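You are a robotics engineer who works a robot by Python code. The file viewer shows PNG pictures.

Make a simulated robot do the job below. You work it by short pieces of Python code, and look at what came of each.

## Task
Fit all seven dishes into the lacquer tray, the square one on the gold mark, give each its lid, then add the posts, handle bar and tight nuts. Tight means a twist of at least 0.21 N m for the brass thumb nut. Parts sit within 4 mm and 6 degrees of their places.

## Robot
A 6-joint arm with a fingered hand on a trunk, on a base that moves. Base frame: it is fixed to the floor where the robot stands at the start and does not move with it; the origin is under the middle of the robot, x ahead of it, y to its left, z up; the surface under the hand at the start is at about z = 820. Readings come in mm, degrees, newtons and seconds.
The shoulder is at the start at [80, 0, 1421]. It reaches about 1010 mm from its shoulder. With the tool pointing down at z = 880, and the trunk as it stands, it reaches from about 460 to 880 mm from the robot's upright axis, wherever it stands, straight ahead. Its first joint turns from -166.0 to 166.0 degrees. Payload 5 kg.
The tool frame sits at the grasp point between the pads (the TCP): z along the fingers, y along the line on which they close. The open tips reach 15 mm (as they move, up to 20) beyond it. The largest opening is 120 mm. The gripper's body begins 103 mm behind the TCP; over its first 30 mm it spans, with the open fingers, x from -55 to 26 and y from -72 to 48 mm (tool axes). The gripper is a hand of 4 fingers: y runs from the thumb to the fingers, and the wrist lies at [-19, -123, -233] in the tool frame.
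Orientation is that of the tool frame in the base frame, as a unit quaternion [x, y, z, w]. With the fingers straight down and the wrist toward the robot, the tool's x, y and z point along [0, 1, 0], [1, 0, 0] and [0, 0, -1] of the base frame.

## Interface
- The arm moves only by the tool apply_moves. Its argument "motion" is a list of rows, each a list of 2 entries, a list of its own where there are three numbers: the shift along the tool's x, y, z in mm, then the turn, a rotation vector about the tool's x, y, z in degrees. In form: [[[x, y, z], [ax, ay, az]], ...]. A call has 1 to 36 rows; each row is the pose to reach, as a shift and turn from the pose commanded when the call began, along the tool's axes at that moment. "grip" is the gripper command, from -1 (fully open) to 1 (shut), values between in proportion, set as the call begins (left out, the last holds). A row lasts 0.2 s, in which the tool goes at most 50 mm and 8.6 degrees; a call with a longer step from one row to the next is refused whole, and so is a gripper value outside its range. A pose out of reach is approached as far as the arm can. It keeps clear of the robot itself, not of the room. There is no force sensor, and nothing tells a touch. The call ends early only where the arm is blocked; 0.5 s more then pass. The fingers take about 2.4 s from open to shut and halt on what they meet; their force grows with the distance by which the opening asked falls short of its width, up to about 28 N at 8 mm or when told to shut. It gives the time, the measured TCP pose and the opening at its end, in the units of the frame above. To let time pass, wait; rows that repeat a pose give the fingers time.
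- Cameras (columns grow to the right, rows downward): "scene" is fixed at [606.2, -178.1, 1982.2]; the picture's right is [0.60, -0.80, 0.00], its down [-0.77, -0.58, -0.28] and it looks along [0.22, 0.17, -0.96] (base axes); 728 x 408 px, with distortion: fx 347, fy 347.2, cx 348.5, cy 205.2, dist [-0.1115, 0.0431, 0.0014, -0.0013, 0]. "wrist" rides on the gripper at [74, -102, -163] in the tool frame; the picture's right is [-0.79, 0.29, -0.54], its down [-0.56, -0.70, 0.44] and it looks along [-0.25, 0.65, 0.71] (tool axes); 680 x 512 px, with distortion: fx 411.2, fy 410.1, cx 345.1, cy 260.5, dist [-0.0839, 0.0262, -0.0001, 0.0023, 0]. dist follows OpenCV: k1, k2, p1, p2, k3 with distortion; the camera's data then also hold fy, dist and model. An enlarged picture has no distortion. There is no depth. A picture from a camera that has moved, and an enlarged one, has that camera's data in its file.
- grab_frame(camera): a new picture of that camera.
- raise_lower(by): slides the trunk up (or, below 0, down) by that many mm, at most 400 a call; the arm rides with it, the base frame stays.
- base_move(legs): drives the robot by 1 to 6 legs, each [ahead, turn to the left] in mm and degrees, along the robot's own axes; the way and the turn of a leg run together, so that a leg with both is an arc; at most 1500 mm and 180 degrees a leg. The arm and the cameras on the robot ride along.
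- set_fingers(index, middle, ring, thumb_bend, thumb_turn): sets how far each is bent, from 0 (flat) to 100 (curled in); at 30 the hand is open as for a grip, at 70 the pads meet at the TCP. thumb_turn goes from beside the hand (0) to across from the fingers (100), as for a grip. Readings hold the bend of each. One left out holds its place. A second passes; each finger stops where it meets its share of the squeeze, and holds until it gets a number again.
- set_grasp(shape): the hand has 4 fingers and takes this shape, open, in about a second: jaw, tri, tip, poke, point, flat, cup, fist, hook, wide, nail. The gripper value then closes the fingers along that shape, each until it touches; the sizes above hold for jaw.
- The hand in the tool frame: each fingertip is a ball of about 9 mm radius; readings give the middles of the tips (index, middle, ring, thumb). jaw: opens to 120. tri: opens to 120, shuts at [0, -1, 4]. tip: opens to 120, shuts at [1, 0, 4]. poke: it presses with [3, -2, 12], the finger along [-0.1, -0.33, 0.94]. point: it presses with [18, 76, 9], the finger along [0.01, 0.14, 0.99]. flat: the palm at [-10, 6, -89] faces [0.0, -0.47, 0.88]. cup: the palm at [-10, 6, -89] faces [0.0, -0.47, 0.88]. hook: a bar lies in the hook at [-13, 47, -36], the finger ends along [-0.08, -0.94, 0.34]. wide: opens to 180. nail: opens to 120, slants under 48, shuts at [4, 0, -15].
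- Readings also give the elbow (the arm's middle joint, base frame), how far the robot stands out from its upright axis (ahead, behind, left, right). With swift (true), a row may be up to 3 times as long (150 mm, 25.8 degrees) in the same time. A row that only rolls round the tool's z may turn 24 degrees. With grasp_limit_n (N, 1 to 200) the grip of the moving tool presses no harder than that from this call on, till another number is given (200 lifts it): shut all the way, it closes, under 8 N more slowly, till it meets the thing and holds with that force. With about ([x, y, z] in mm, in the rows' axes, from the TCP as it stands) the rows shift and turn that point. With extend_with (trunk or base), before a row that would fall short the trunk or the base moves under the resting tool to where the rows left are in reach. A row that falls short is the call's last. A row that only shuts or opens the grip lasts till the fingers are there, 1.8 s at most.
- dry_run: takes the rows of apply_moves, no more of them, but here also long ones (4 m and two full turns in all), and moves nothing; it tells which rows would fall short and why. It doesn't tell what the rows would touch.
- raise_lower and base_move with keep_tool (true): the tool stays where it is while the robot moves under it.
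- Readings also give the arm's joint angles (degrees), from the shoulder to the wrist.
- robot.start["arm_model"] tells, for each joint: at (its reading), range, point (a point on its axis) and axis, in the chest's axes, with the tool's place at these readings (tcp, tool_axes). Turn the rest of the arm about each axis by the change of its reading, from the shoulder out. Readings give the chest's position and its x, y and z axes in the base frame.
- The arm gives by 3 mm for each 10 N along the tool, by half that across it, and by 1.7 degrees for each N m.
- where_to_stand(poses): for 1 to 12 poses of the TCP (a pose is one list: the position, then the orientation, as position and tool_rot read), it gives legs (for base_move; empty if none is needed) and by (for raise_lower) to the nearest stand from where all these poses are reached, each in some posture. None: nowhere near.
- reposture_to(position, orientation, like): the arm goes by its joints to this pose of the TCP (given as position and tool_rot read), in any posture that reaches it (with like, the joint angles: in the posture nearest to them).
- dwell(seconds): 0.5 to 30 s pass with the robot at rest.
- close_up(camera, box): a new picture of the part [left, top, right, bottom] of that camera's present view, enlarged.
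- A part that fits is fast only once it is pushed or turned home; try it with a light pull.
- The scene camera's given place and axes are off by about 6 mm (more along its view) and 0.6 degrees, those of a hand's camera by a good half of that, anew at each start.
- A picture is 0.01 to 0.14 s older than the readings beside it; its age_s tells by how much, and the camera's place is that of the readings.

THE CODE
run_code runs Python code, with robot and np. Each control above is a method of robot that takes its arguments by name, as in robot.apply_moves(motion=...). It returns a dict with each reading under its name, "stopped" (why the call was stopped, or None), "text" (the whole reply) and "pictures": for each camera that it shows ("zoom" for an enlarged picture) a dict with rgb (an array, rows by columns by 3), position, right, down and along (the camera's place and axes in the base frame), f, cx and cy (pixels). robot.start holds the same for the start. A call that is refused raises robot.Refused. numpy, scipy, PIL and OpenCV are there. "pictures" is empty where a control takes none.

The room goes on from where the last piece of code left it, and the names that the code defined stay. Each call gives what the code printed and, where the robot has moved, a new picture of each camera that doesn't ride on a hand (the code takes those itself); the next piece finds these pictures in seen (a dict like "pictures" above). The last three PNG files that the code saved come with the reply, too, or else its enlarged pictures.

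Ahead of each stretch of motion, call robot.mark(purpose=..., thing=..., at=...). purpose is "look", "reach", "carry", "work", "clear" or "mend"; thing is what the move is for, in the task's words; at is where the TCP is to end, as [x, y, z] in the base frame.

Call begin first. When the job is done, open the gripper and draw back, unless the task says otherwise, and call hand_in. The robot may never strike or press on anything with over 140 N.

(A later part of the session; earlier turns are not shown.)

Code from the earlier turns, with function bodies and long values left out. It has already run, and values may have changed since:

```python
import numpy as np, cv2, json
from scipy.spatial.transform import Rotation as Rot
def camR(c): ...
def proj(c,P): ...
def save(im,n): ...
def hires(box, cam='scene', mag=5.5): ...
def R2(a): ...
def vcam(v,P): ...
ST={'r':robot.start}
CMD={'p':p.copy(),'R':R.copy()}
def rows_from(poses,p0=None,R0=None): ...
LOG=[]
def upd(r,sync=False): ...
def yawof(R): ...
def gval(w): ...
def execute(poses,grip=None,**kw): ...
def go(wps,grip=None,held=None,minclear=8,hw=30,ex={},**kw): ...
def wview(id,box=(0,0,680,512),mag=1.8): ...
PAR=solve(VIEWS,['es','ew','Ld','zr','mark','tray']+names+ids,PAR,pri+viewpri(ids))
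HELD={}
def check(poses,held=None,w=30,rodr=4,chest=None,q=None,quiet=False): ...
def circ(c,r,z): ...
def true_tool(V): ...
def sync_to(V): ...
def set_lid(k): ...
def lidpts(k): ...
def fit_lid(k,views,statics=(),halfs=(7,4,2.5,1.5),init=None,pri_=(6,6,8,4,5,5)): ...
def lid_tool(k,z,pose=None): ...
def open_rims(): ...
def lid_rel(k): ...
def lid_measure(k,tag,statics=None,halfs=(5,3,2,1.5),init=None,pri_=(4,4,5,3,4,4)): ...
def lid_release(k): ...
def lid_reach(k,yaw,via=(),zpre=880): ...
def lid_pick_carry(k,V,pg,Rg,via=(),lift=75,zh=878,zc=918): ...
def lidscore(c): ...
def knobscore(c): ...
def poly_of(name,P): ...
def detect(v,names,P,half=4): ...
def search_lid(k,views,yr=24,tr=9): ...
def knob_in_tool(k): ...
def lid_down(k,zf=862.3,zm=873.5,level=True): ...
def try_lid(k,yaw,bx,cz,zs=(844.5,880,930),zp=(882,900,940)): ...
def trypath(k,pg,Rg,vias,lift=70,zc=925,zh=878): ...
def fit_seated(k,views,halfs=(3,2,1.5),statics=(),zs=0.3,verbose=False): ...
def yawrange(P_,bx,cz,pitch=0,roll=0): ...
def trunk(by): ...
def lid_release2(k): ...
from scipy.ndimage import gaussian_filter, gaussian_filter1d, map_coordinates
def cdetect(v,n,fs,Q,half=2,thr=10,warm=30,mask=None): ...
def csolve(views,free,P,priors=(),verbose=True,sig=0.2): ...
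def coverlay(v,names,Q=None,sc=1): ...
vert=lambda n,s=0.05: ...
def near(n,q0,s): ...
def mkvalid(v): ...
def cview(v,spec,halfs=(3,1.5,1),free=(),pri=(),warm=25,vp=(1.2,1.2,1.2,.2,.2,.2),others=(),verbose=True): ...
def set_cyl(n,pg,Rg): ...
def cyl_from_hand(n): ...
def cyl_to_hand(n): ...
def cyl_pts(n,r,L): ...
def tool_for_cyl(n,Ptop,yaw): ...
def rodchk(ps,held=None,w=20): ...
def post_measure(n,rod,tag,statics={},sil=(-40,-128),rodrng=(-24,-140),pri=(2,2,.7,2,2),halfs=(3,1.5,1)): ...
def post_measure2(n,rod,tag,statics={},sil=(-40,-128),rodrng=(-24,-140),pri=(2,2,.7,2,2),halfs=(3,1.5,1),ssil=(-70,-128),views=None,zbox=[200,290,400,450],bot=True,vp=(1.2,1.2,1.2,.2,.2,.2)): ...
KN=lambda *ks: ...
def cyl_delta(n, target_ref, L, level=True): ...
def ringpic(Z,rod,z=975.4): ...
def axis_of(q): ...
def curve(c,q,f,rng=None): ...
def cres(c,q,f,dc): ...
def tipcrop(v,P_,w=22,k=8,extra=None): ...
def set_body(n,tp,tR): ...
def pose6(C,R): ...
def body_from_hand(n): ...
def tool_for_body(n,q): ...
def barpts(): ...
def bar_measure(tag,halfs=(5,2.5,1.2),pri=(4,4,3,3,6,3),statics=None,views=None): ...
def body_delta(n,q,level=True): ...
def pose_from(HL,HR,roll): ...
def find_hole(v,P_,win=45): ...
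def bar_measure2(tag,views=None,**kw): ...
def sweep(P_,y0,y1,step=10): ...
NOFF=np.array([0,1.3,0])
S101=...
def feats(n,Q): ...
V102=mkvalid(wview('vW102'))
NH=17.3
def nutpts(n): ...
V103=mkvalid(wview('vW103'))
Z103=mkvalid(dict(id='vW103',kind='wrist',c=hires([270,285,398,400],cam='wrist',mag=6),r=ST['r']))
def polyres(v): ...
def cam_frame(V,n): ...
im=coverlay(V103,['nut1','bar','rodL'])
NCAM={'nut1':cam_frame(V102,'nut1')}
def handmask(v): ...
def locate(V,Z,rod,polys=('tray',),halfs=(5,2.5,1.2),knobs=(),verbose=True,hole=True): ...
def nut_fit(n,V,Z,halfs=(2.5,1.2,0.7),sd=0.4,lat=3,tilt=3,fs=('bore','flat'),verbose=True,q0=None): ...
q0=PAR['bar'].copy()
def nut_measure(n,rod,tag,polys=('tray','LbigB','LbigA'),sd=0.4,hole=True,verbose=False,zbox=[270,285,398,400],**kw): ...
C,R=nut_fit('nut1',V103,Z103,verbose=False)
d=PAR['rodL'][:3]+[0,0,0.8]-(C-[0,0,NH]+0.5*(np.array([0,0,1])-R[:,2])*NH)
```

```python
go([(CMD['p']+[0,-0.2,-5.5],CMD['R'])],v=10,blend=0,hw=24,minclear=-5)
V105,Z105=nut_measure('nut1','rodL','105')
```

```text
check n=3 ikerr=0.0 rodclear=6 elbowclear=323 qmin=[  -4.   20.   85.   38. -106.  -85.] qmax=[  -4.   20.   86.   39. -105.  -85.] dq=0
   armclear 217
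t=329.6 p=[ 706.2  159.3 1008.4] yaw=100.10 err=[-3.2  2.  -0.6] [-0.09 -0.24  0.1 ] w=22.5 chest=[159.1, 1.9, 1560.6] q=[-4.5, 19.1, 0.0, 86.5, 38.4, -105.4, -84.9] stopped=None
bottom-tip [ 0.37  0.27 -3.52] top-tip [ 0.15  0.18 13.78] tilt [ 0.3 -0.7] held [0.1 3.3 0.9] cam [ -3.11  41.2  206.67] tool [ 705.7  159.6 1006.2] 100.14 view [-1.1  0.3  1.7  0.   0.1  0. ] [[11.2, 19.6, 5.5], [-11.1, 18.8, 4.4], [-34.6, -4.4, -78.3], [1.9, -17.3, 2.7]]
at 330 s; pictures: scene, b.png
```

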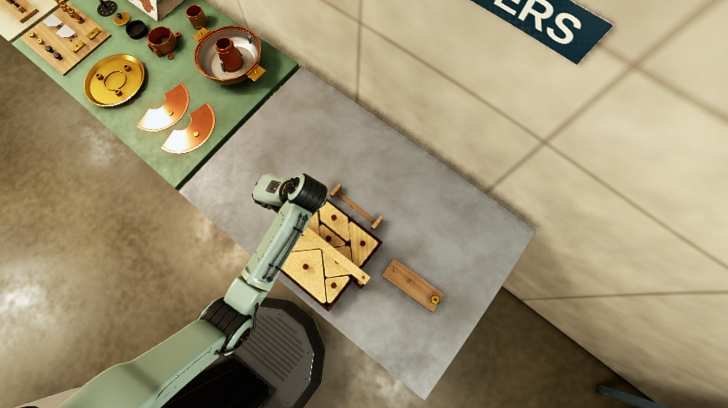

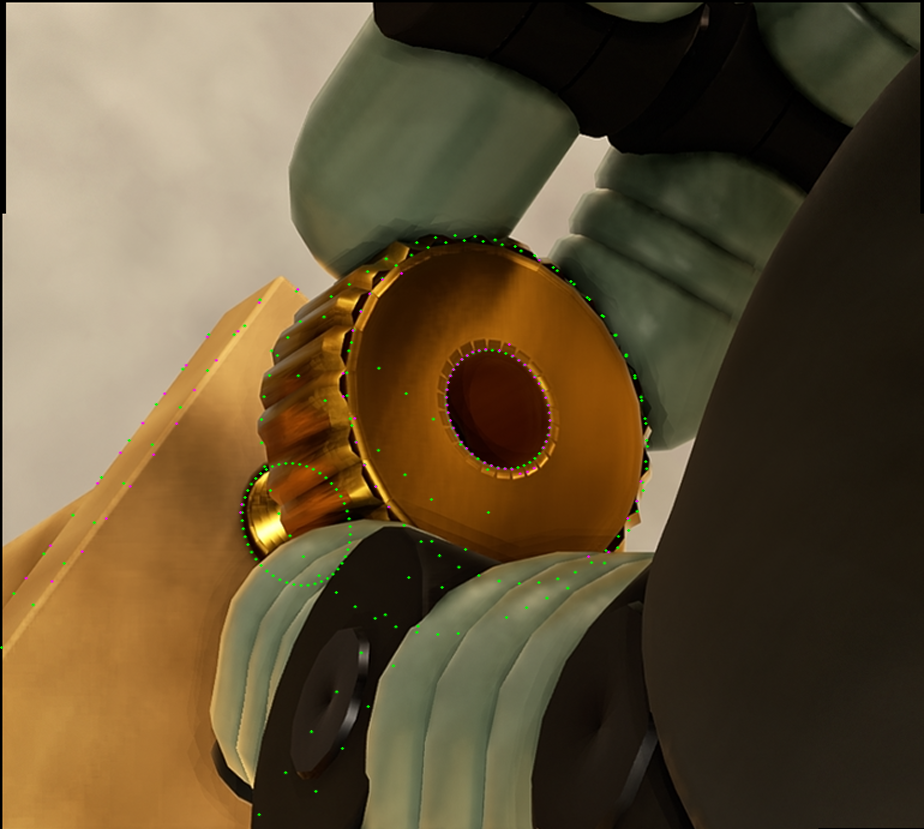

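```python
go([(CMD['p']+[0,0,-4],CMD['R'])],v=10,blend=0,hw=24,minclear=-8)
V106,Z106=nut_measure('nut1','rodL','106',hole=False)
```

```text
check n=2 ikerr=0.0 rodclear=4 elbowclear=323 qmin=[  -4.   20.   85.   38. -105.  -86.] qmax=[  -4.   20.   85.   38. -105.  -85.] dq=0
   armclear 214
t=330.4 p=[ 705.7  158.8 1004. ] yaw=100.10 err=[-3.7  1.5 -1. ] [-0.09 -0.24  0.1 ] w=22.4 chest=[159.2, 1.6, 1560.5] q=[-4.6, 19.0, 0.0, 85.8, 38.2, -104.8, -85.3] stopped=None
bottom-tip [ 0.49  0.05 -7.97] top-tip [0.05 0.08 9.33] tilt [-0.1 -1.5] held [0.8 2.7 1.5] cam [ -3.04  41.25 206.69] tool [ 706.2  160.2 1002.4] 100.23 view [ 0.   0.3  2.2 -0.   0.   0.1] [[11.2, 19.6, 5.5], [-11.1, 18.8, 4.4], [-34.6, -4.4, -78.3], [0.6, -18.2, 1.7]]
at 330 s; pictures: scene, b.png
```

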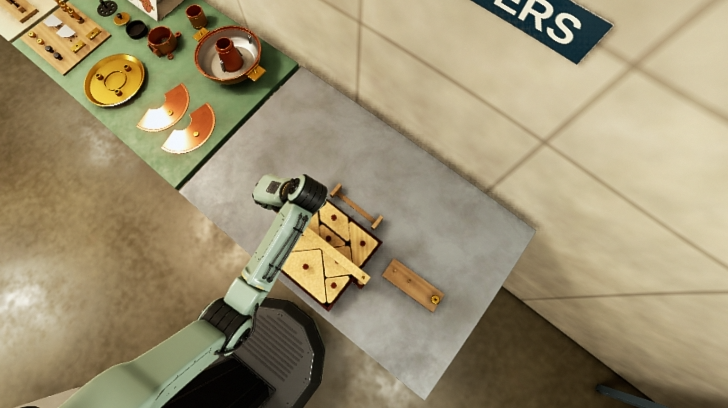

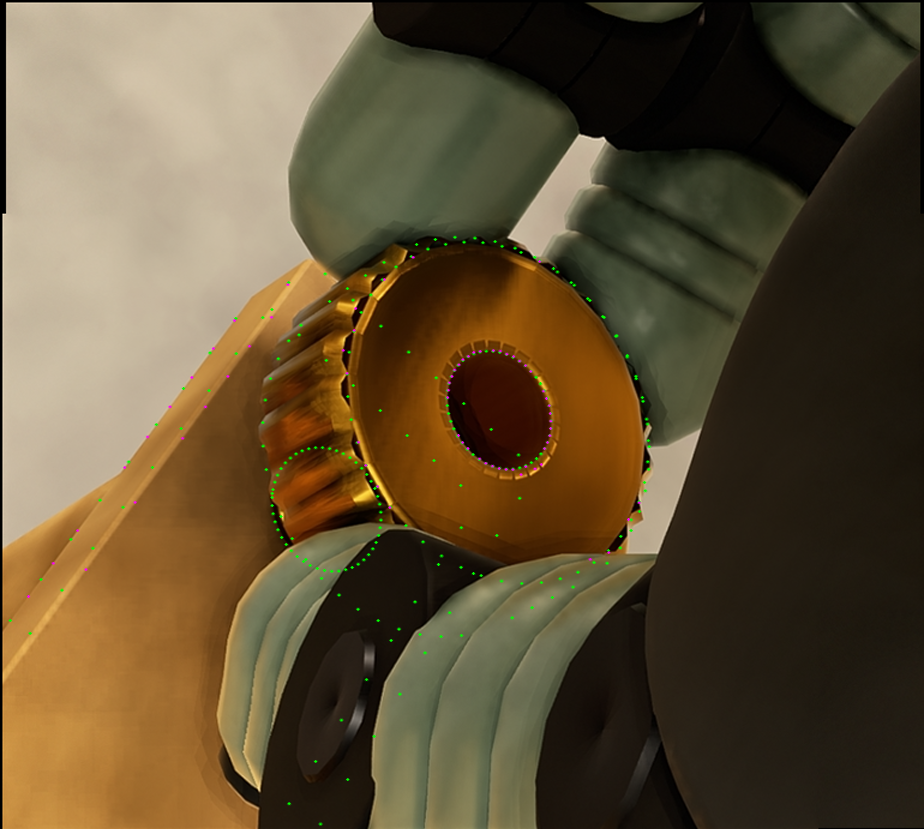

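```python
go([(CMD['p']+[0,0,-4],CMD['R'])],v=10,blend=0,hw=24,minclear=-8)
V107,Z107=nut_measure('nut1','rodL','107',hole=False)
```

```text
check n=2 ikerr=0.0 rodclear=3 elbowclear=323 qmin=[  -4.   20.   84.   38. -105.  -86.] qmax=[  -4.   20.   85.   38. -104.  -86.] dq=0
   armclear 211
t=331.0 p=[706.3 159.2 999.3] yaw=100.10 err=[-3.1  1.9 -1.7] [-0.09 -0.24  0.1 ] w=22.3 chest=[159.0, 1.7, 1560.6] q=[-4.6, 18.9, 0.0, 85.3, 38.1, -104.4, -85.7] stopped=None
bottom-tip [  0.11   0.9  -11.92] top-tip [-0.14  0.74  5.38] tilt [ 0.5 -0.8] held [-0.7  4.4  0.6] cam [ -3.04  41.29 206.64] tool [704.8 158.9 997.6] 100.15 view [-1.6 -0.3  0.8  0.1  0.1  0. ] [[12.2, 18.7, 5.4], [-11.1, 18.8, 4.4], [-34.6, -4.4, -78.3], [0.6, -18.2, 1.7]]
at 331 s; pictures: scene, b.png
```

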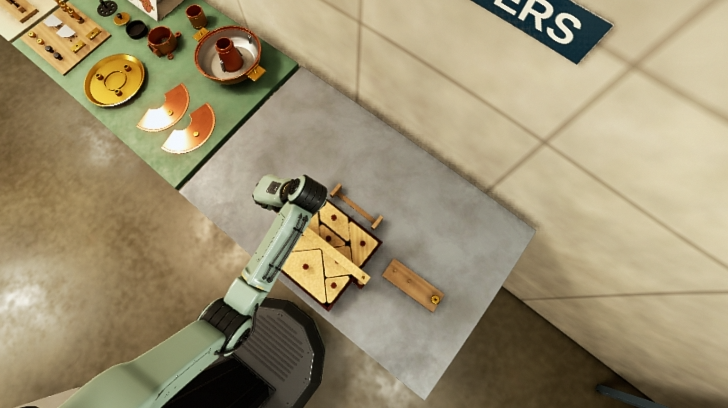

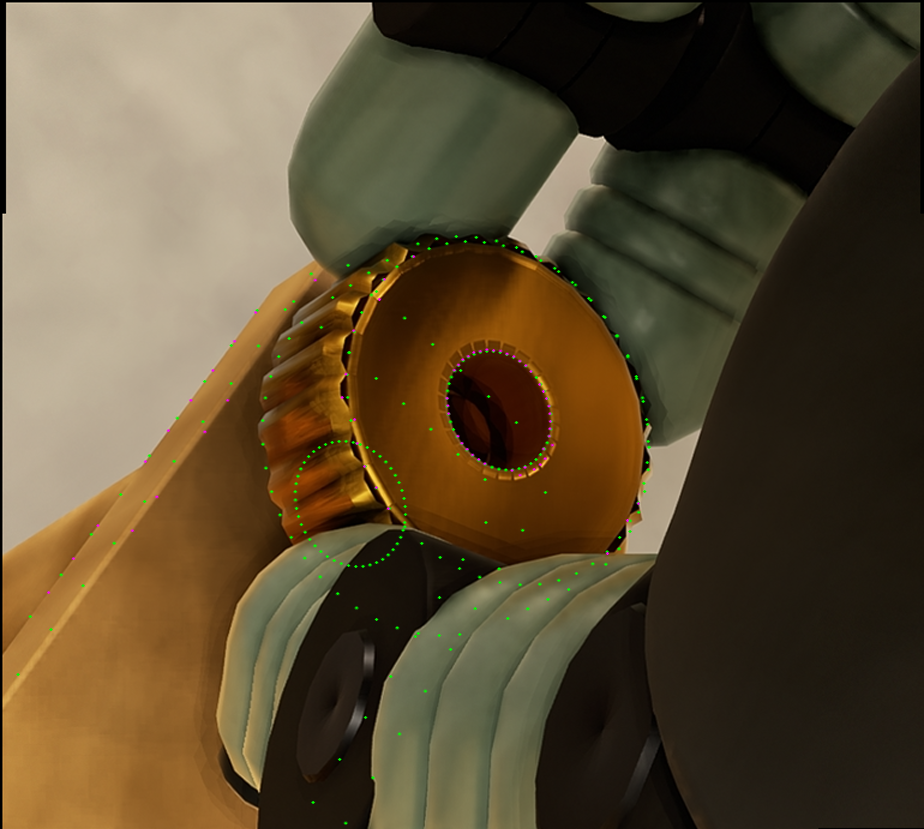

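```python
go([(CMD['p']+[0,-0.2,-3.5],CMD['R'])],v=10,blend=0,hw=24,minclear=-8)
V108,Z108=nut_measure('nut1','rodL','108',hole=False)
```

```text
check n=2 ikerr=0.0 rodclear=2 elbowclear=323 qmin=[  -4.   20.   84.   38. -104.  -86.] qmax=[  -4.   20.   84.   38. -104.  -86.] dq=0
   armclear 209
t=331.6 p=[706.2 159.  998.8] yaw=100.21 err=[-3.2  1.9  1.3] [ 0.14 -0.33  0.21] w=22.4 chest=[157.9, 0.9, 1560.4] q=[-4.5, 18.9, 0.0, 85.2, 38.3, -104.2, -85.9] stopped=None
bottom-tip [  0.11   0.78 -11.88] top-tip [-0.18  0.54  5.42] tilt [ 0.8 -1. ] held [0.4 2.6 0.5] cam [ -2.73  41.08 207.03] tool [705.5 160.7 997.5] 100.26 view [-0.5 -0.7  1.9 -0.1 -0.   0. ] [[12.2, 18.7, 5.4], [-11.1, 18.8, 4.4], [-34.6, -4.4, -78.3], [1.2, -17.4, 1.8]]
at 332 s; pictures: scene, b.png
```

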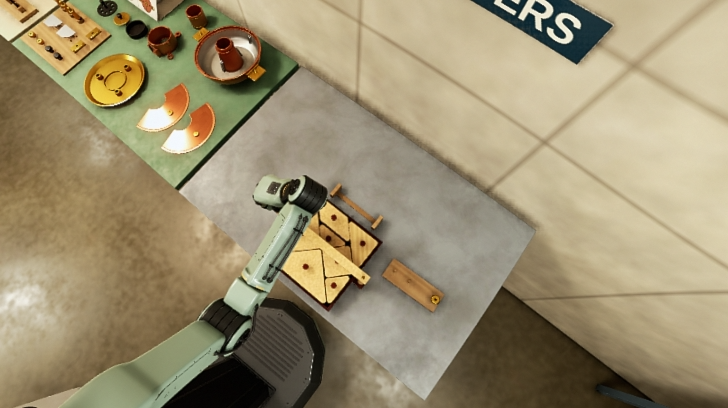

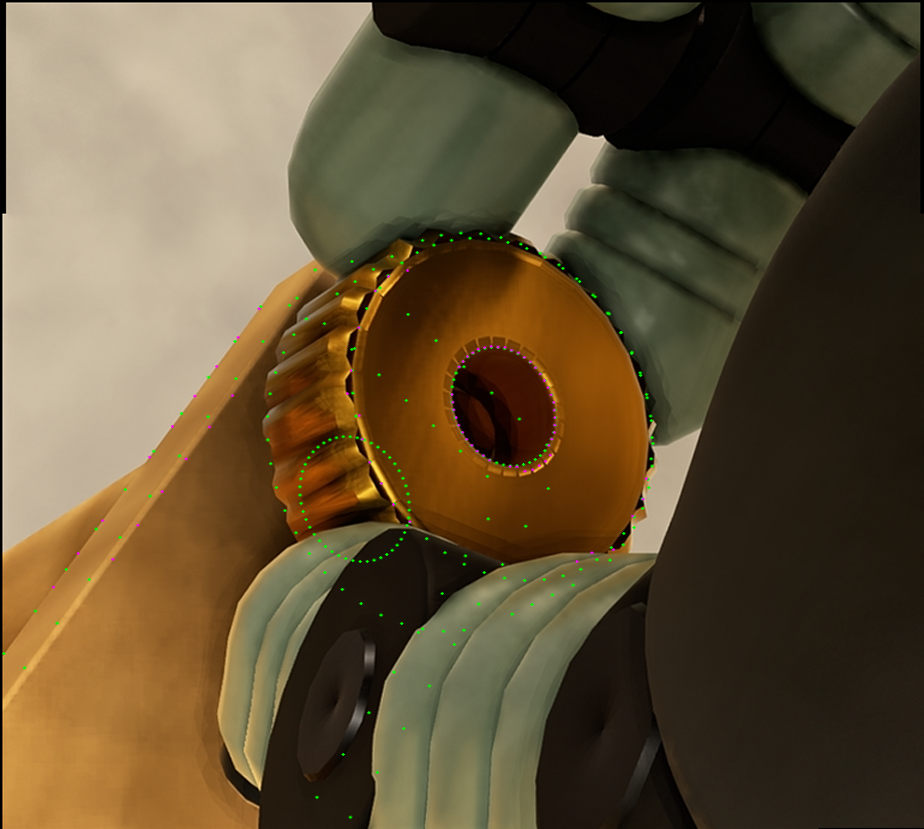

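```python
def turn_poses(deg,dz=0,off=(0,3.2,0),step=8.4,shift=(0,0)):
    # deg>0: clockwise seen from above, about the vertical through the nut
    c=CMD['p']+CMD['R']@np.array(off,float); n=int(np.ceil(abs(deg)/step))+1
    w=np.ones(n); w[0]=w[-1]=0.5
    s=np.cumsum(w)/w.sum(); ps=[]
    for t in s:
        D=Rot.from_euler('z',-deg*t,degrees=True).as_matrix(); ps.append((c+D@(CMD['p']-c)+np.r_[np.array(shift)*t,dz*t],D@CMD['R']))
    return ps
def turn(deg,dz=0,grip=None,ex={},**kw):
    ps=turn_poses(deg,dz,**kw); e,cl,qs=check(ps,quiet=True); assert e<1 and qs[:,4].min()>-113.5,(e,qs[:,4].min())
    t=robot.dry_run(motion=rows_from(ps))['text']; assert t.startswith('every row'),t
    return execute(ps,grip,**ex)
robot.mark(purpose='work',thing='brass thumb nut',at=[float(v) for v in CMD['p']])
turn(80,dz=0.5)
V109,Z109=nut_measure('nut1','rodL','109',hole=False,polys=('tray','LbigB'),sd=0.6)
save(coverlay(V109,['nut1','bar']),'a.png')
```

```text
t=334.1 p=[702.3 160.8 999.1] yaw=20.36 err=[-3.6  1.6  1.1] [ 0.03 -0.16  0.36] w=22.5 chest=[158.3, 0.5, 1560.3] q=[-15.5, -0.6, 0.0, 110.5, 3.1, -72.9, -4.6] stopped=None
bottom-tip [  0.63   0.31 -11.92] top-tip [0.09 0.66 5.37] tilt [-1.1 -1.8] held [0.7 3.7 1.1] cam [ -2.76  40.92 206.93] tool [701.8 161.4 998.1] 20.42 view [-1.7  1.   0.2 -0.2 -0.1  0. ] [[12.2, 18.7, 5.4], [-11.1, 18.8, 4.4], [-34.6, -4.4, -78.3], [2.3, -18.1, 1.7]]
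at 334 s; pictures: scene, b.png, a.png
```

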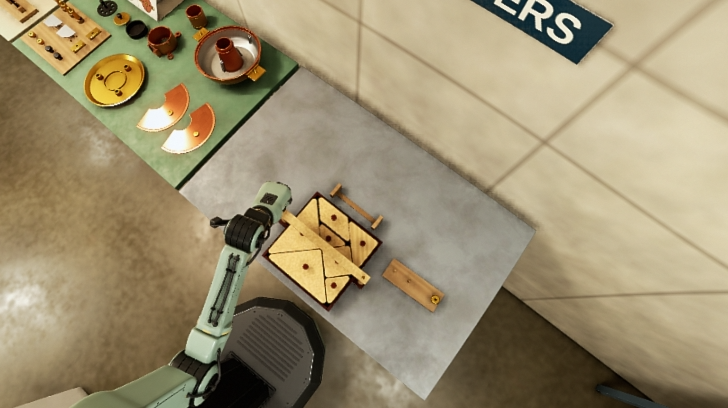

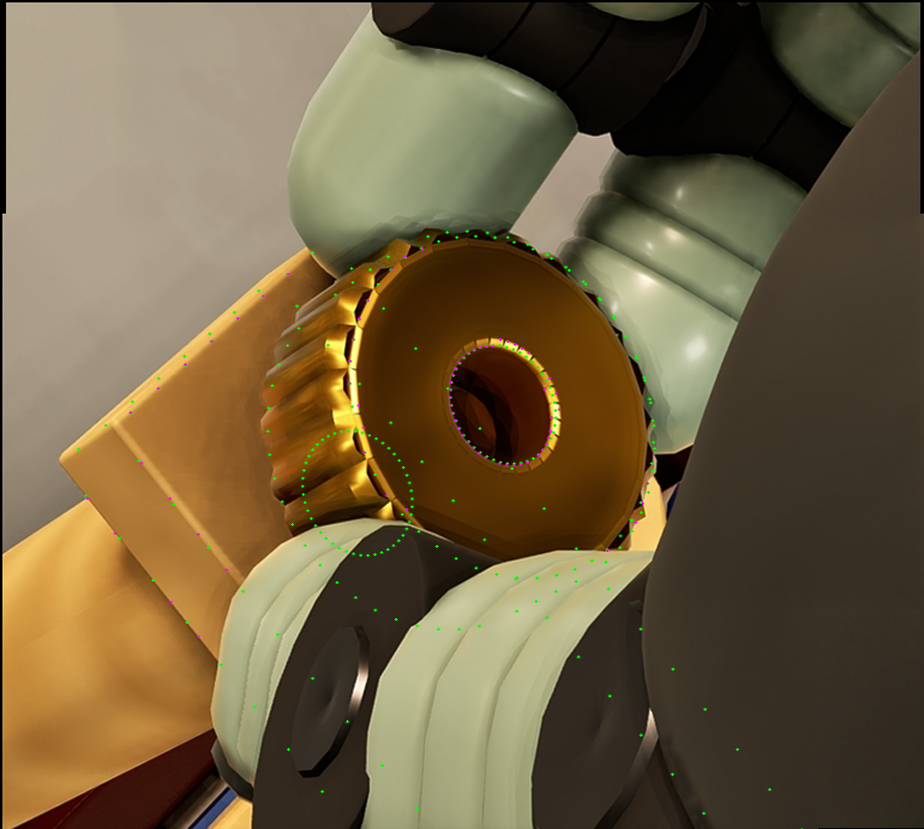

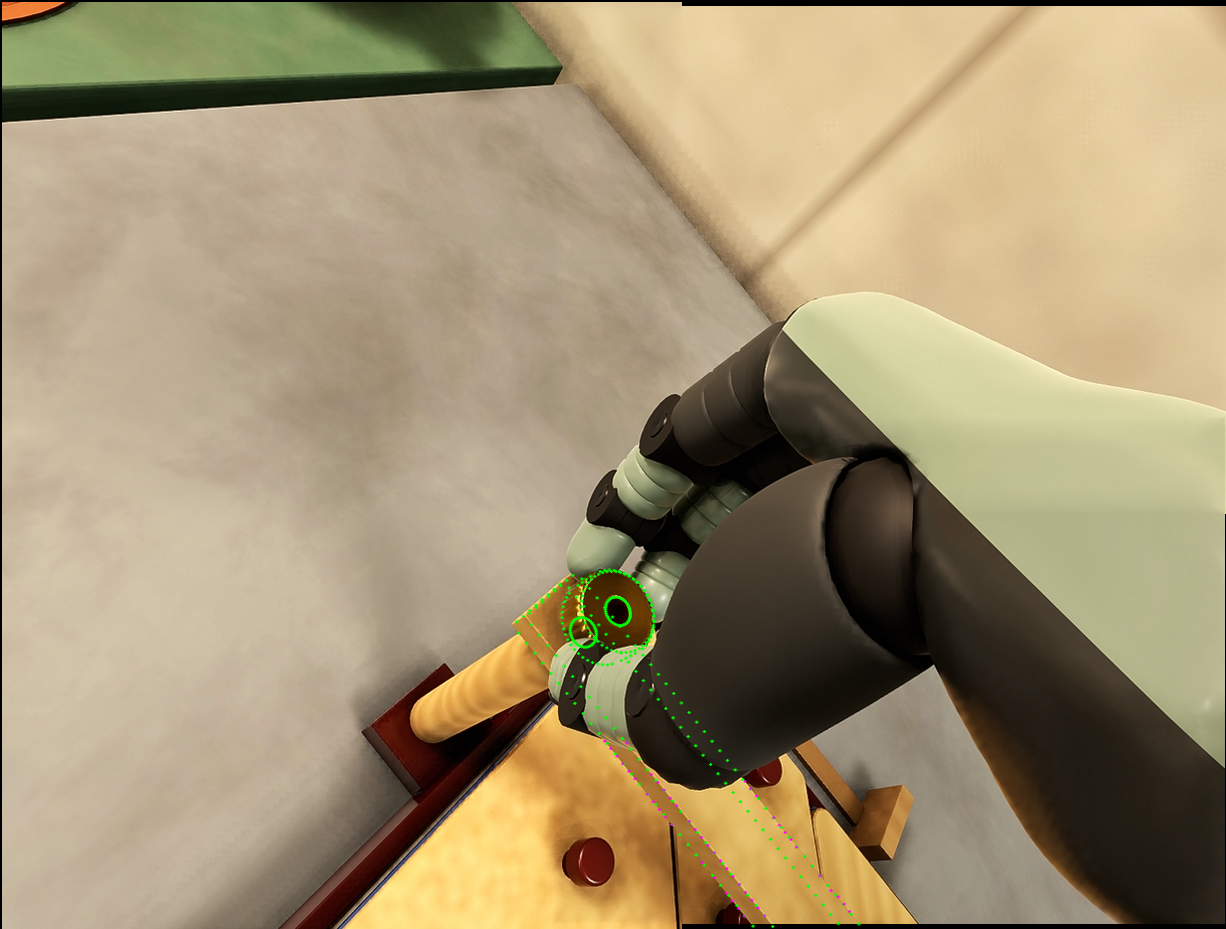

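```python
turn(80,dz=0)
V110,Z110=nut_measure('nut1','rodL','110',hole=False,polys=('tray','LbigB'),sd=0.6)
def borecrop(Z,k=4,w=62,g=0.55):
    ob=[o for o in Z['cobs'] if o[1]=='bore'][0][3]; e=cv2.fitEllipse(ob.astype(np.float32)); m=np.array(e[0])
    M=np.array([[k,0,w*k-k*m[0]],[0,k,w*k-k*m[1]]]); im=cv2.warpAffine(Z['c']['rgb'],M,(2*w*k,2*w*k),flags=cv2.INTER_CUBIC).astype(np.float32)
    im=(255*np.clip(im/160,0,1)**g).astype(np.uint8)
    for t in range(0,2*w*k,40): im[t,::8]=(0,255,0); im[::8,t]=(0,255,0)
    return im
save(np.hstack([borecrop(Z) for Z in (Z108,Z109,Z110)]),'a.png')
```

```text
t=336.6 p=[703.7 165.  999.1] yaw=-59.87 err=[-3.6  1.9  1.1] [-0.21 -0.53  0.13] w=23.7 chest=[158.4, 0.6, 1560.2] q=[-34.2, 12.6, 0.0, 93.9, -38.9, -105.2, 83.2] stopped=None
bottom-tip [ -1.91   1.16 -12.37] top-tip [-0.47  0.62  4.86] tilt [1.8 4.8] held [-1.1  3.2  2.3] cam [ -2.36  41.73 206.98] tool [703.7 166.6 998.8] -59.94 view [-1.3  0.5 -0.8  0.  -0.  -0. ] [[11.4, 18.7, 4.1], [-11.1, 18.8, 4.4], [-34.6, -4.4, -78.3], [-0.4, -17.7, 2.5]]
at 337 s; pictures: scene, b.png, a.png
```

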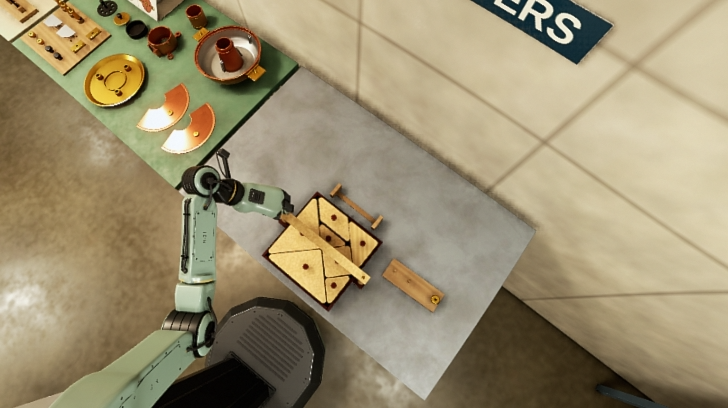

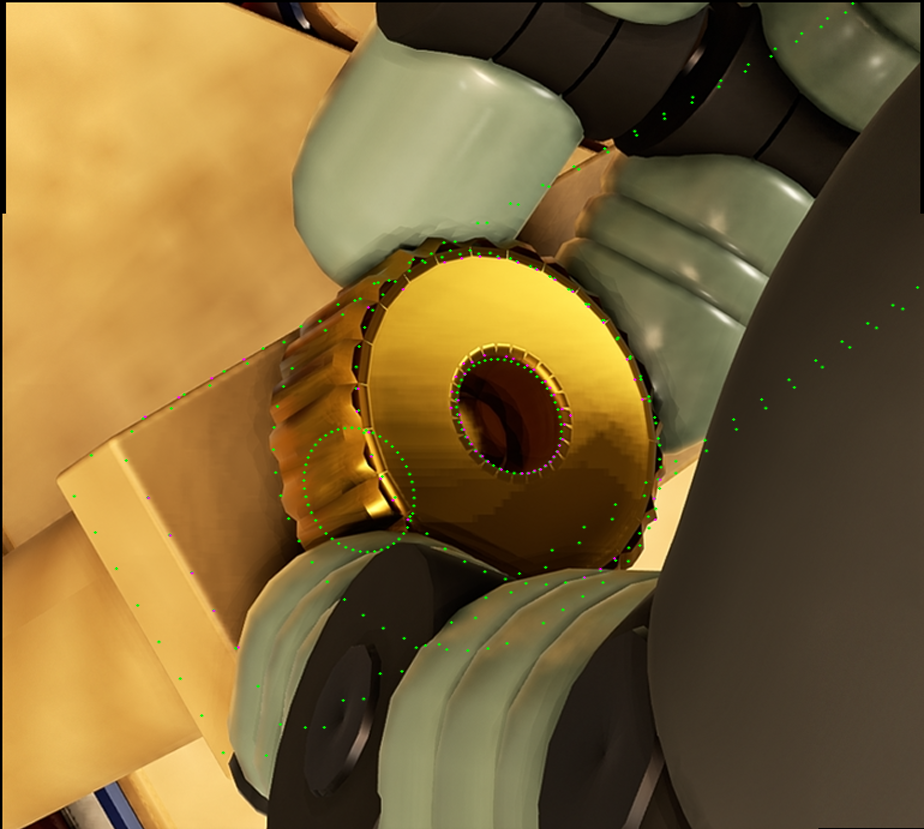

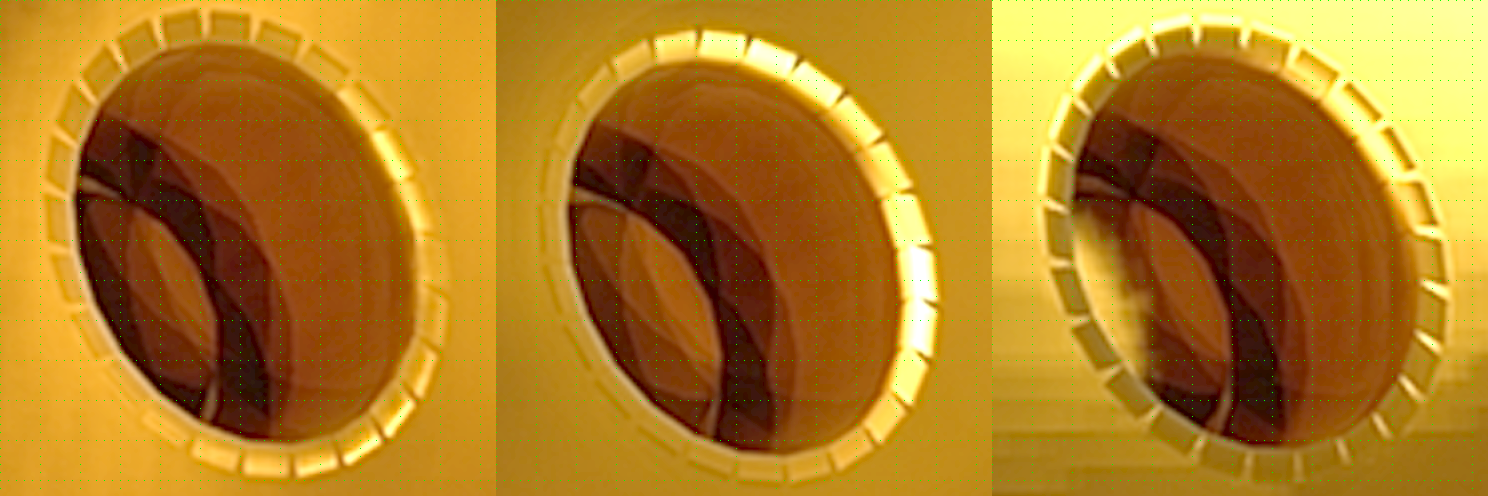

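```python
def roll_rows(deg,step,shift=(0,0,0),wait=True):
    # deg>0 clockwise from above (about the tool's own z); shift is made in the first, slow row
    n=int(np.ceil(abs(deg)/step))+1; w=np.ones(n); w[0]=w[-1]=0.5
    if np.any(shift): w=np.r_[min(8/step,0.45),w[1:-1],0.85,0.35]
    a=np.cumsum(w)/w.sum()*deg
    return ([[[0,0,0],[0,0,0]]] if wait else [])+[[[float(x) for x in shift],[0,0,float(t)]] for t in a]
def roll(deg,step,shift_w=(0,0,0),grip=None,wait=True,**kw):
    sh=CMD['R'].T@np.array(shift_w,float); rows=roll_rows(deg,step,sh,wait)
    ps=[(CMD['p']+CMD['R']@np.array(r_[0]),CMD['R']@Rot.from_rotvec(r_[1],degrees=True).as_matrix()) for r_ in rows]
    e,cl,qs=check(ps,quiet=True); assert e<1 and qs[:,4].min()>-113.5,(e,qs[:,4].min())
    t=robot.dry_run(motion=rows)['text']; assert t.startswith('every row'),t
    if grip is not None: kw['grip']=grip
    r=robot.apply_moves(motion=rows,**kw); CMD['p'],CMD['R']=ps[-1][0].copy(),ps[-1][1].copy(); upd(r)
    if r.get('stopped'): print(r['text'])
    return r
print(roll_rows(-160,20,(0,3.2,0))); print(CMD['R'].round(3))
roll(-162,20,shift_w=CMD['R']@[0,3.2,0],grip=gval(40))
NCAM['nut1']=(NCAM['nut1'][0],NCAM['nut1'][1])
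def nut_on_rod(n,rod,tag,ztop,polys=('tray','LbigB','LbigA'),views=None,knobs=()):
    if views is None: V=mkvalid(wview('vW'+tag)); Z=mkvalid(dict(id='vW'+tag,kind='wrist',c=hires([270,285,398,400],cam='wrist',mag=6),r=ST['r']))
    else: V,Z=views
    PAR[V['id']]=np.zeros(6); PAR[n]=np.r_[PAR[rod][:2],ztop,0,0]; NCAM['cur']=cam_frame(V,n)
    locate(V,Z,rod,polys=polys,halfs=(5,2.5,1.5,1.2),hole=False,verbose=False,knobs=knobs)
    C,R=nut_fit(n,V,Z,sd=0.5,tilt=0.3,verbose=False,q0=np.r_[PAR[rod][:2],ztop,0,0]); tp,tR=true_tool(V)
    print('top-tip',(C-PAR[rod][:3]).round(2),'held',HELD[n][0].round(1),'cam',cam_frame(V,n)[0].round(2),'tool',tp.round(1),round(yawof(tR),2),'view',PAR[V['id']].round(1),ST['r']['fingertips'])
    return V,Z
V111,Z111=nut_on_rod('nut1','rodL','111',996.5); save(coverlay(Z111,['nut1','bar'],sc=1.2),'b.png'); save(np.hstack([borecrop(Z) for Z in (Z108,Z110,Z111)]),'a.png')
```

```text
[[[0, 0, 0], [0, 0, 0]], [[0.0, 3.2, 0.0], [0, 0, -7.44186046511628]], [[0.0, 3.2, 0.0], [0, 0, -26.046511627906973]], [[0.0, 3.2, 0.0], [0, 0, -44.651162790697676]], [[0.0, 3.2, 0.0], [0, 0, -63.25581395348837]], [[0.0, 3.2, 0.0], [0, 0, -81.86046511627907]], [[0.0, 3.2, 0.0], [0, 0, -100.46511627906979]], [[0.0, 3.2, 0.0], [0, 0, -119.06976744186048]], [[0.0, 3.2, 0.0], [0, 0, -137.67441860465118]], [[0.0, 3.2, 0.0], [0, 0, -153.48837209302326]], [[0.0, 3.2, 0.0], [0, 0, -160.0]]]
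[[ 0.866  0.5    0.   ]
 [ 0.5   -0.866  0.   ]
 [ 0.     0.    -1.   ]]
t=340.7 p=[705.8 159.7 997.2] yaw=102.17 err=[-3.1 -0.6 -0.8] [ 0.02 -0.23  0.17] w=39.8 chest=[159.9, 1.1, 1559.6] q=[-4.9, 19.5, 0.0, 83.9, 38.2, -104.8, -87.5] stopped=None
top-tip [-0.19  0.6   4.93] held [-0.9  1.3  0.1] cam [ -1.61  41.9  203.  ] tool [704.1 161.8 996.6] 102.3 view [-0.9 -1.6  1.5 -0.2 -0.1  0.1] [[11.9, 28.8, 5.3], [-11.2, 29.1, 4.2], [-33.4, -8.3, -65.7], [-0.4, -29.1, 3.3]]
at 341 s; pictures: scene, b.png, a.png
```

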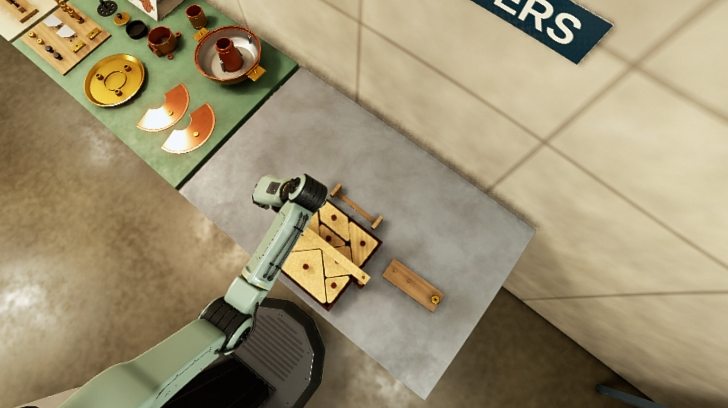

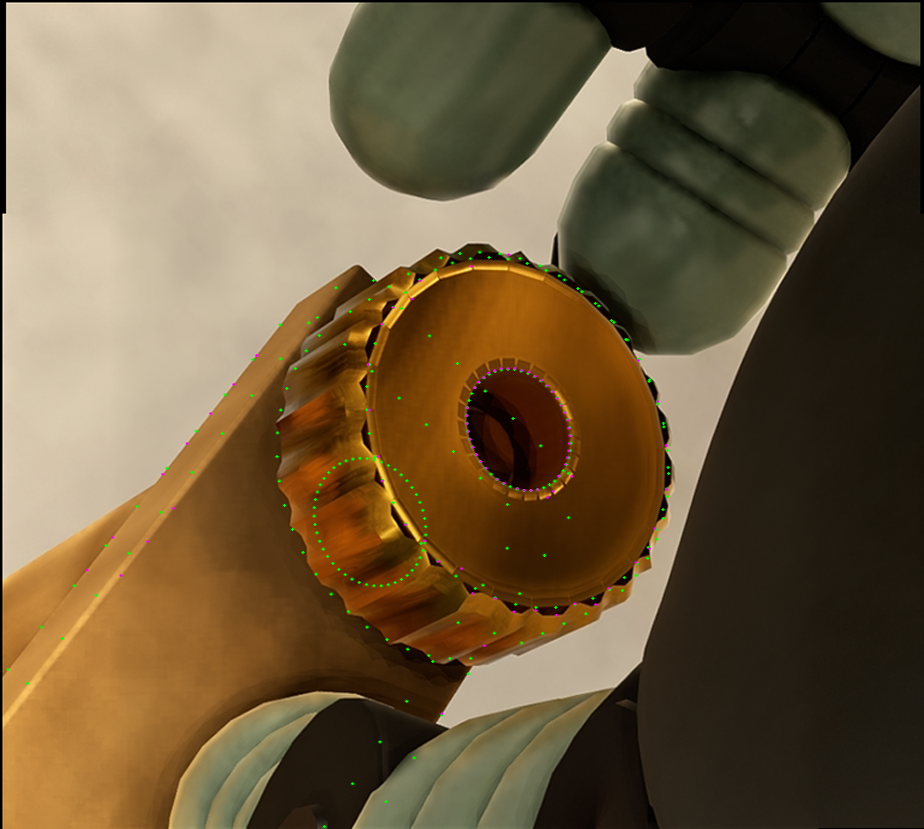

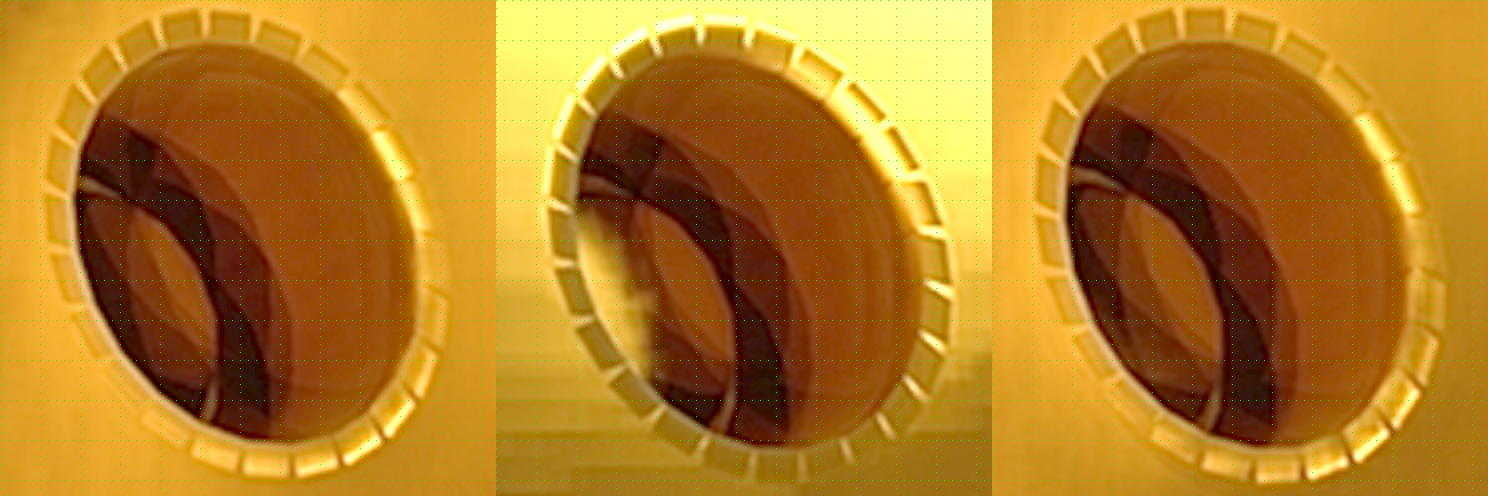

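```python
import inspect
c=robot.grab_frame(camera='wrist')['pictures']['wrist']
save(c['rgb'],'a.png')
print(NOFF)
```

```text
[0.  1.3 0. ]
at 341 s; pictures: a.png
```

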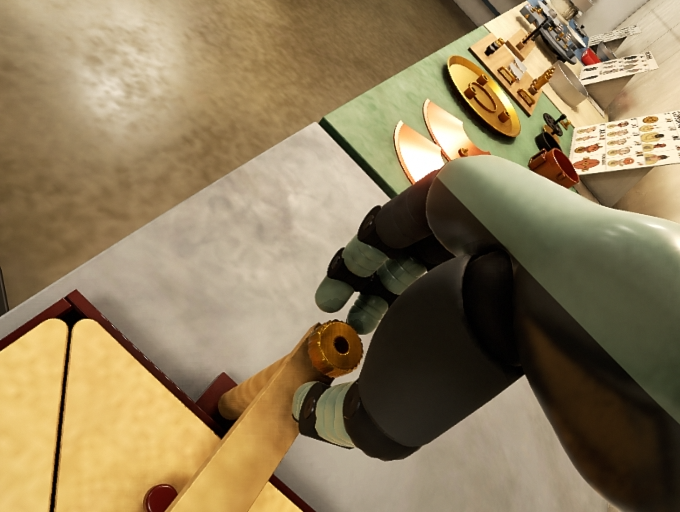

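```python
for l in LOG[-8:]:
    print(l[0],l[1],round(yawof(l[2]),1),l[3].round(1),round(yawof(l[4]),1),l[5])
```

```text
328.6 [ 705.2  158.5 1012.7] 100.1 [ 709.4  157.5 1014.5] 100.0 [-4.6, 19.2, 0.0, 87.3, 38.5, -106.1, -84.3]
329.6 [ 706.2  159.3 1008.4] 100.1 [ 709.4  157.3 1009. ] 100.0 [-4.5, 19.1, 0.0, 86.5, 38.4, -105.4, -84.9]
330.4 [ 705.7  158.8 1004. ] 100.1 [ 709.4  157.3 1005. ] 100.0 [-4.6, 19.0, 0.0, 85.8, 38.2, -104.8, -85.3]
331.0 [706.3 159.2 999.3] 100.1 [ 709.4  157.3 1001. ] 100.0 [-4.6, 18.9, 0.0, 85.3, 38.1, -104.4, -85.7]
331.6 [706.2 159.  998.8] 100.2 [709.4 157.1 997.5] 100.0 [-4.5, 18.9, 0.0, 85.2, 38.3, -104.2, -85.9]
334.1 [702.3 160.8 999.1] 20.4 [705.9 159.2 998. ] 20.0 [-15.5, -0.6, 0.0, 110.5, 3.1, -72.9, -4.6]
336.6 [703.7 165.  999.1] -59.9 [707.3 163.1 998. ] -60.0 [-34.2, 12.6, 0.0, 93.9, -38.9, -105.2, 83.2]
340.7 [705.8 159.7 997.2] 102.2 [708.9 160.3 998. ] 102.0 [-4.9, 19.5, 0.0, 83.9, 38.2, -104.8, -87.5]
at 341 s; pictures: none, as the robot has not moved
```

```python
robot.mark(purpose='work',thing='brass thumb nut',at=[705,162.6,995])
r=roll(162,12,shift_w=(0.7,0.6,-1.4),grip=1)
print(r['fingertips'])
Za=hires([270,285,398,400],cam='wrist',mag=6)
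r=roll(-162,20,grip=gval(40))
V112,Z112=nut_on_rod('nut1','rodL','112',996.0)
save(np.concatenate([cv2.resize(Za['rgb'],(600,520)),cv2.resize(Z112['c']['rgb'],(600,520))],1),'a.png')
save(borecrop(Z112),'b.png')
```

```text
t=345.1 p=[704.9 162.6 994.8] yaw=-59.87 err=[-4.7  1.7 -1.8] [-0.24 -0.42  0.13] w=17.8 chest=[158.8, 0.0, 1560.8] q=[-33.9, 12.7, 0.0, 93.2, -38.8, -104.8, 83.3] stopped=None
[[11.5, 17.4, 5.0], [-11.9, 17.4, 4.5], [-32.8, -5.1, -78.0], [-1.1, -20.0, 3.2]]
t=349.1 p=[704.2 163.  996.2] yaw=102.29 err=[-5.4  2.1 -0.4] [ 0.04 -0.34  0.29] w=40.6 chest=[161.0, 0.6, 1560.0] q=[-5.1, 19.4, 0.0, 83.9, 38.1, -104.5, -87.7] stopped=None
top-tip [-0.25  0.41  4.49] held [-0.4 -0.1 -0.9] cam [ -2.    41.51 201.81] tool [704.2 163.  995.1] 102.21 view [-0.6  0.1  0.8  0.1 -0.  -0. ] [[11.3, 29.5, 5.2], [-12.2, 29.2, 5.2], [-33.2, -8.6, -65.9], [0.1, -29.4, 2.8]]
at 349 s; pictures: scene, a.png, b.png
```

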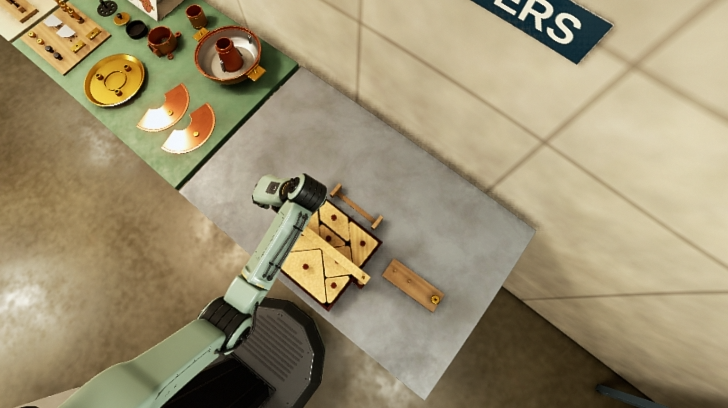

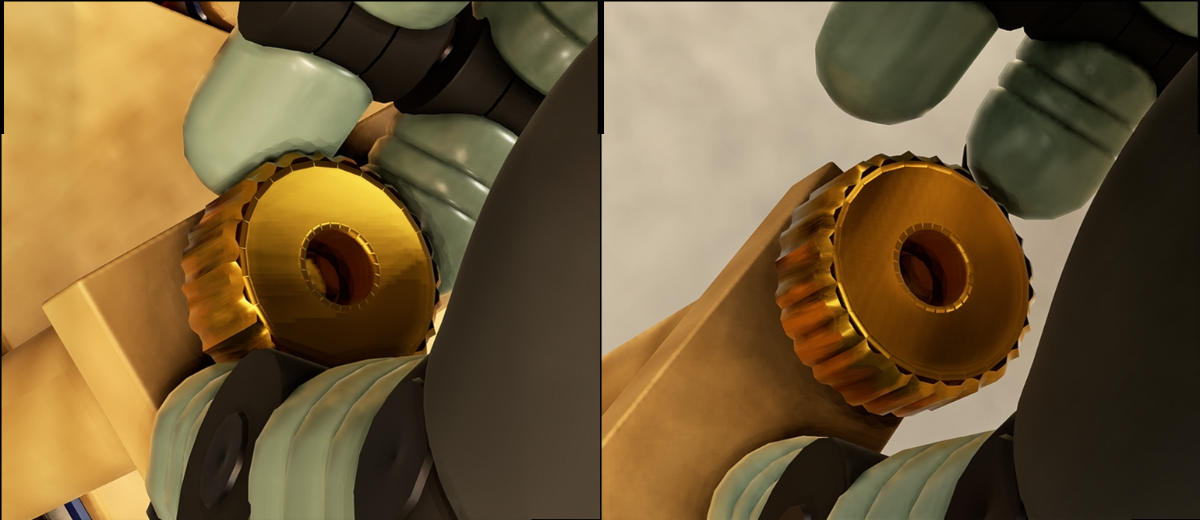

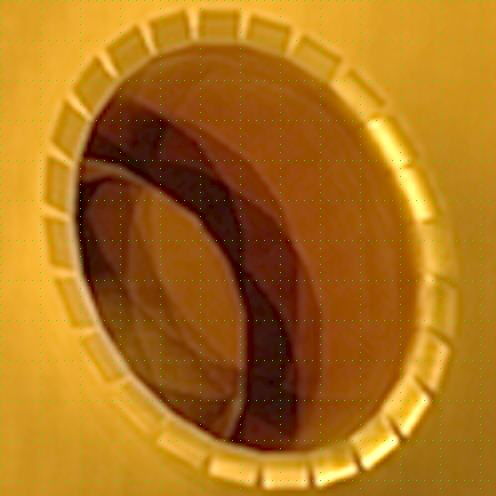

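```python
STK={'nut1':[dict(V=V112,Z=Z112,h=4.49)]}
TAG=[113]
def stroke(n,rod,deg=162,step=12,polys=('tray','LbigB','LbigA'),knobs=(),**kw):
    S=STK[n][-1]; tp,tR=true_tool(S['V']); top=PAR[rod][2]+S['h']
    tgt=np.r_[PAR[rod][:2],max(top-1.5,991.4)]; sh=np.clip((tgt-tp)*np.array([.6,.6,1]),-1.5,1.5); sh[:2]*=np.linalg.norm(sh[:2])>0.5
    r=roll(deg,step,shift_w=sh,grip=1,**kw); print(r['fingertips'])
    Za=hires([270,285,398,400],cam='wrist',mag=6)
    if r.get('stopped'): return None
    r=roll(-deg,20,grip=gval(40))
    V,Z=nut_on_rod(n,rod,str(TAG[0]),top-0.55,polys=polys,knobs=knobs); TAG[0]+=1
    h=axis_of(PAR[n])[0][2]-PAR[rod][2]; STK[n].append(dict(V=V,Z=Z,h=h,Za=Za)); return S['h']-h
for k in range(3):
    d=stroke('nut1','rodL')
    if d is None or d<0.2: break
save(np.concatenate([borecrop(s['Z'],k=3) for s in STK['nut1']],1),'b.png')
save(np.concatenate([cv2.resize(s['Za']['rgb'],(500,433)) for s in STK['nut1'][1:]],1),'a.png')
```

```text
t=353.8 p=[704.1 162.6 995.8] yaw=-60.20 err=[-5.5  1.7 -0.2] [-0.1 -0.5 -0.2] w=19.0 chest=[160.7, 0.4, 1560.0] q=[-33.8, 12.7, 0.0, 93.2, -38.8, -104.7, 83.6] stopped=None
[[10.4, 15.9, 5.3], [-11.8, 15.9, 3.6], [-32.5, -5.5, -77.9], [0.7, -21.8, 2.5]]
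t=357.8 p=[704.8 162.5 995.4] yaw=101.93 err=[-4.8  1.6 -0.6] [ 0.15 -0.33 -0.07] w=40.8 chest=[161.1, 0.5, 1560.0] q=[-5.0, 19.4, 0.0, 83.7, 38.2, -104.4, -87.7] stopped=None
top-tip [-0.3   0.46  3.94] held [-0.8 -0.5 -1.1] cam [ -2.33  41.19 202.22] tool [703.7 163.3 994.5] 101.9 view [-0.9 -0.8  1.1 -0.   0.  -0.1] [[12.0, 28.9, 6.0], [-11.7, 28.0, 4.9], [-32.8, -7.5, -65.3], [-0.3, -30.2, 3.1]]
t=362.8 p=[704.4 161.2 994.4] yaw=-60.20 err=[-5.9  0.8 -1.2] [-0.24 -0.42 -0.2 ] w=17.1 chest=[160.6, 0.6, 1560.0] q=[-33.8, 12.6, 0.0, 93.2, -38.8, -104.7, 83.5] stopped=None
[[10.8, 16.2, 5.4], [-11.3, 15.1, 5.8], [-32.4, -5.4, -77.5], [-0.7, -20.8, 2.7]]
t=366.8 p=[708.5 160.2 996.2] yaw=102.06 err=[-1.8 -0.2  0.6] [ 0.15 -0.33  0.06] w=38.5 chest=[161.6, 1.3, 1559.2] q=[-4.9, 19.6, 0.0, 83.6, 38.1, -104.5, -87.8] stopped=None
top-tip [-0.4   0.22  3.5 ] held [ 2.   2.  -0.1] cam [ -2.76  40.76 202.72] tool [706.8 161.3 995. ] 101.97 view [-1.9 -1.5  1.4  0.  -0.1 -0. ] [[11.6, 29.1, 5.7], [-10.6, 28.5, 5.0], [-33.0, -7.2, -66.4], [-5.9, -29.0, 3.1]]
t=371.3 p=[712.3 164.1 994.5] yaw=-59.37 err=[3.2 2.9 0.3] [-0.09 -0.97  0.63] w=14.1 chest=[162.6, 0.8, 1558.9] q=[-33.9, 12.7, 0.0, 92.9, -39.0, -103.6, 83.4] stopped=None
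[[10.0, 9.1, 2.2], [-11.4, 17.8, 5.0], [-33.5, -4.8, -77.0], [5.4, -6.4, -0.4]]
t=378.6 p=[707.  164.2 993.6] yaw=102.40 err=[-2.1  3.  -0.6] [ 0.16 -0.44  0.4 ] w=40.3 chest=[160.7, 0.6, 1560.0] q=[-5.1, 19.4, 0.0, 83.6, 38.2, -104.3, -88.1] stopped=None
top-tip [1.43 0.41 3.16] held [ 0.6 -1.1 -1.4] cam [ -3.02  41.06 202.34] tool [706.7 164.2 993.4] 102.69 view [ 1.1  0.9 -0.  -0.3  0.4 -0.1] [[11.8, 27.8, 3.7], [-12.3, 28.9, 3.9], [-32.8, -8.0, -65.0], [-5.0, -31.3, 2.3]]
at 379 s; pictures: scene, b.png, a.png
```

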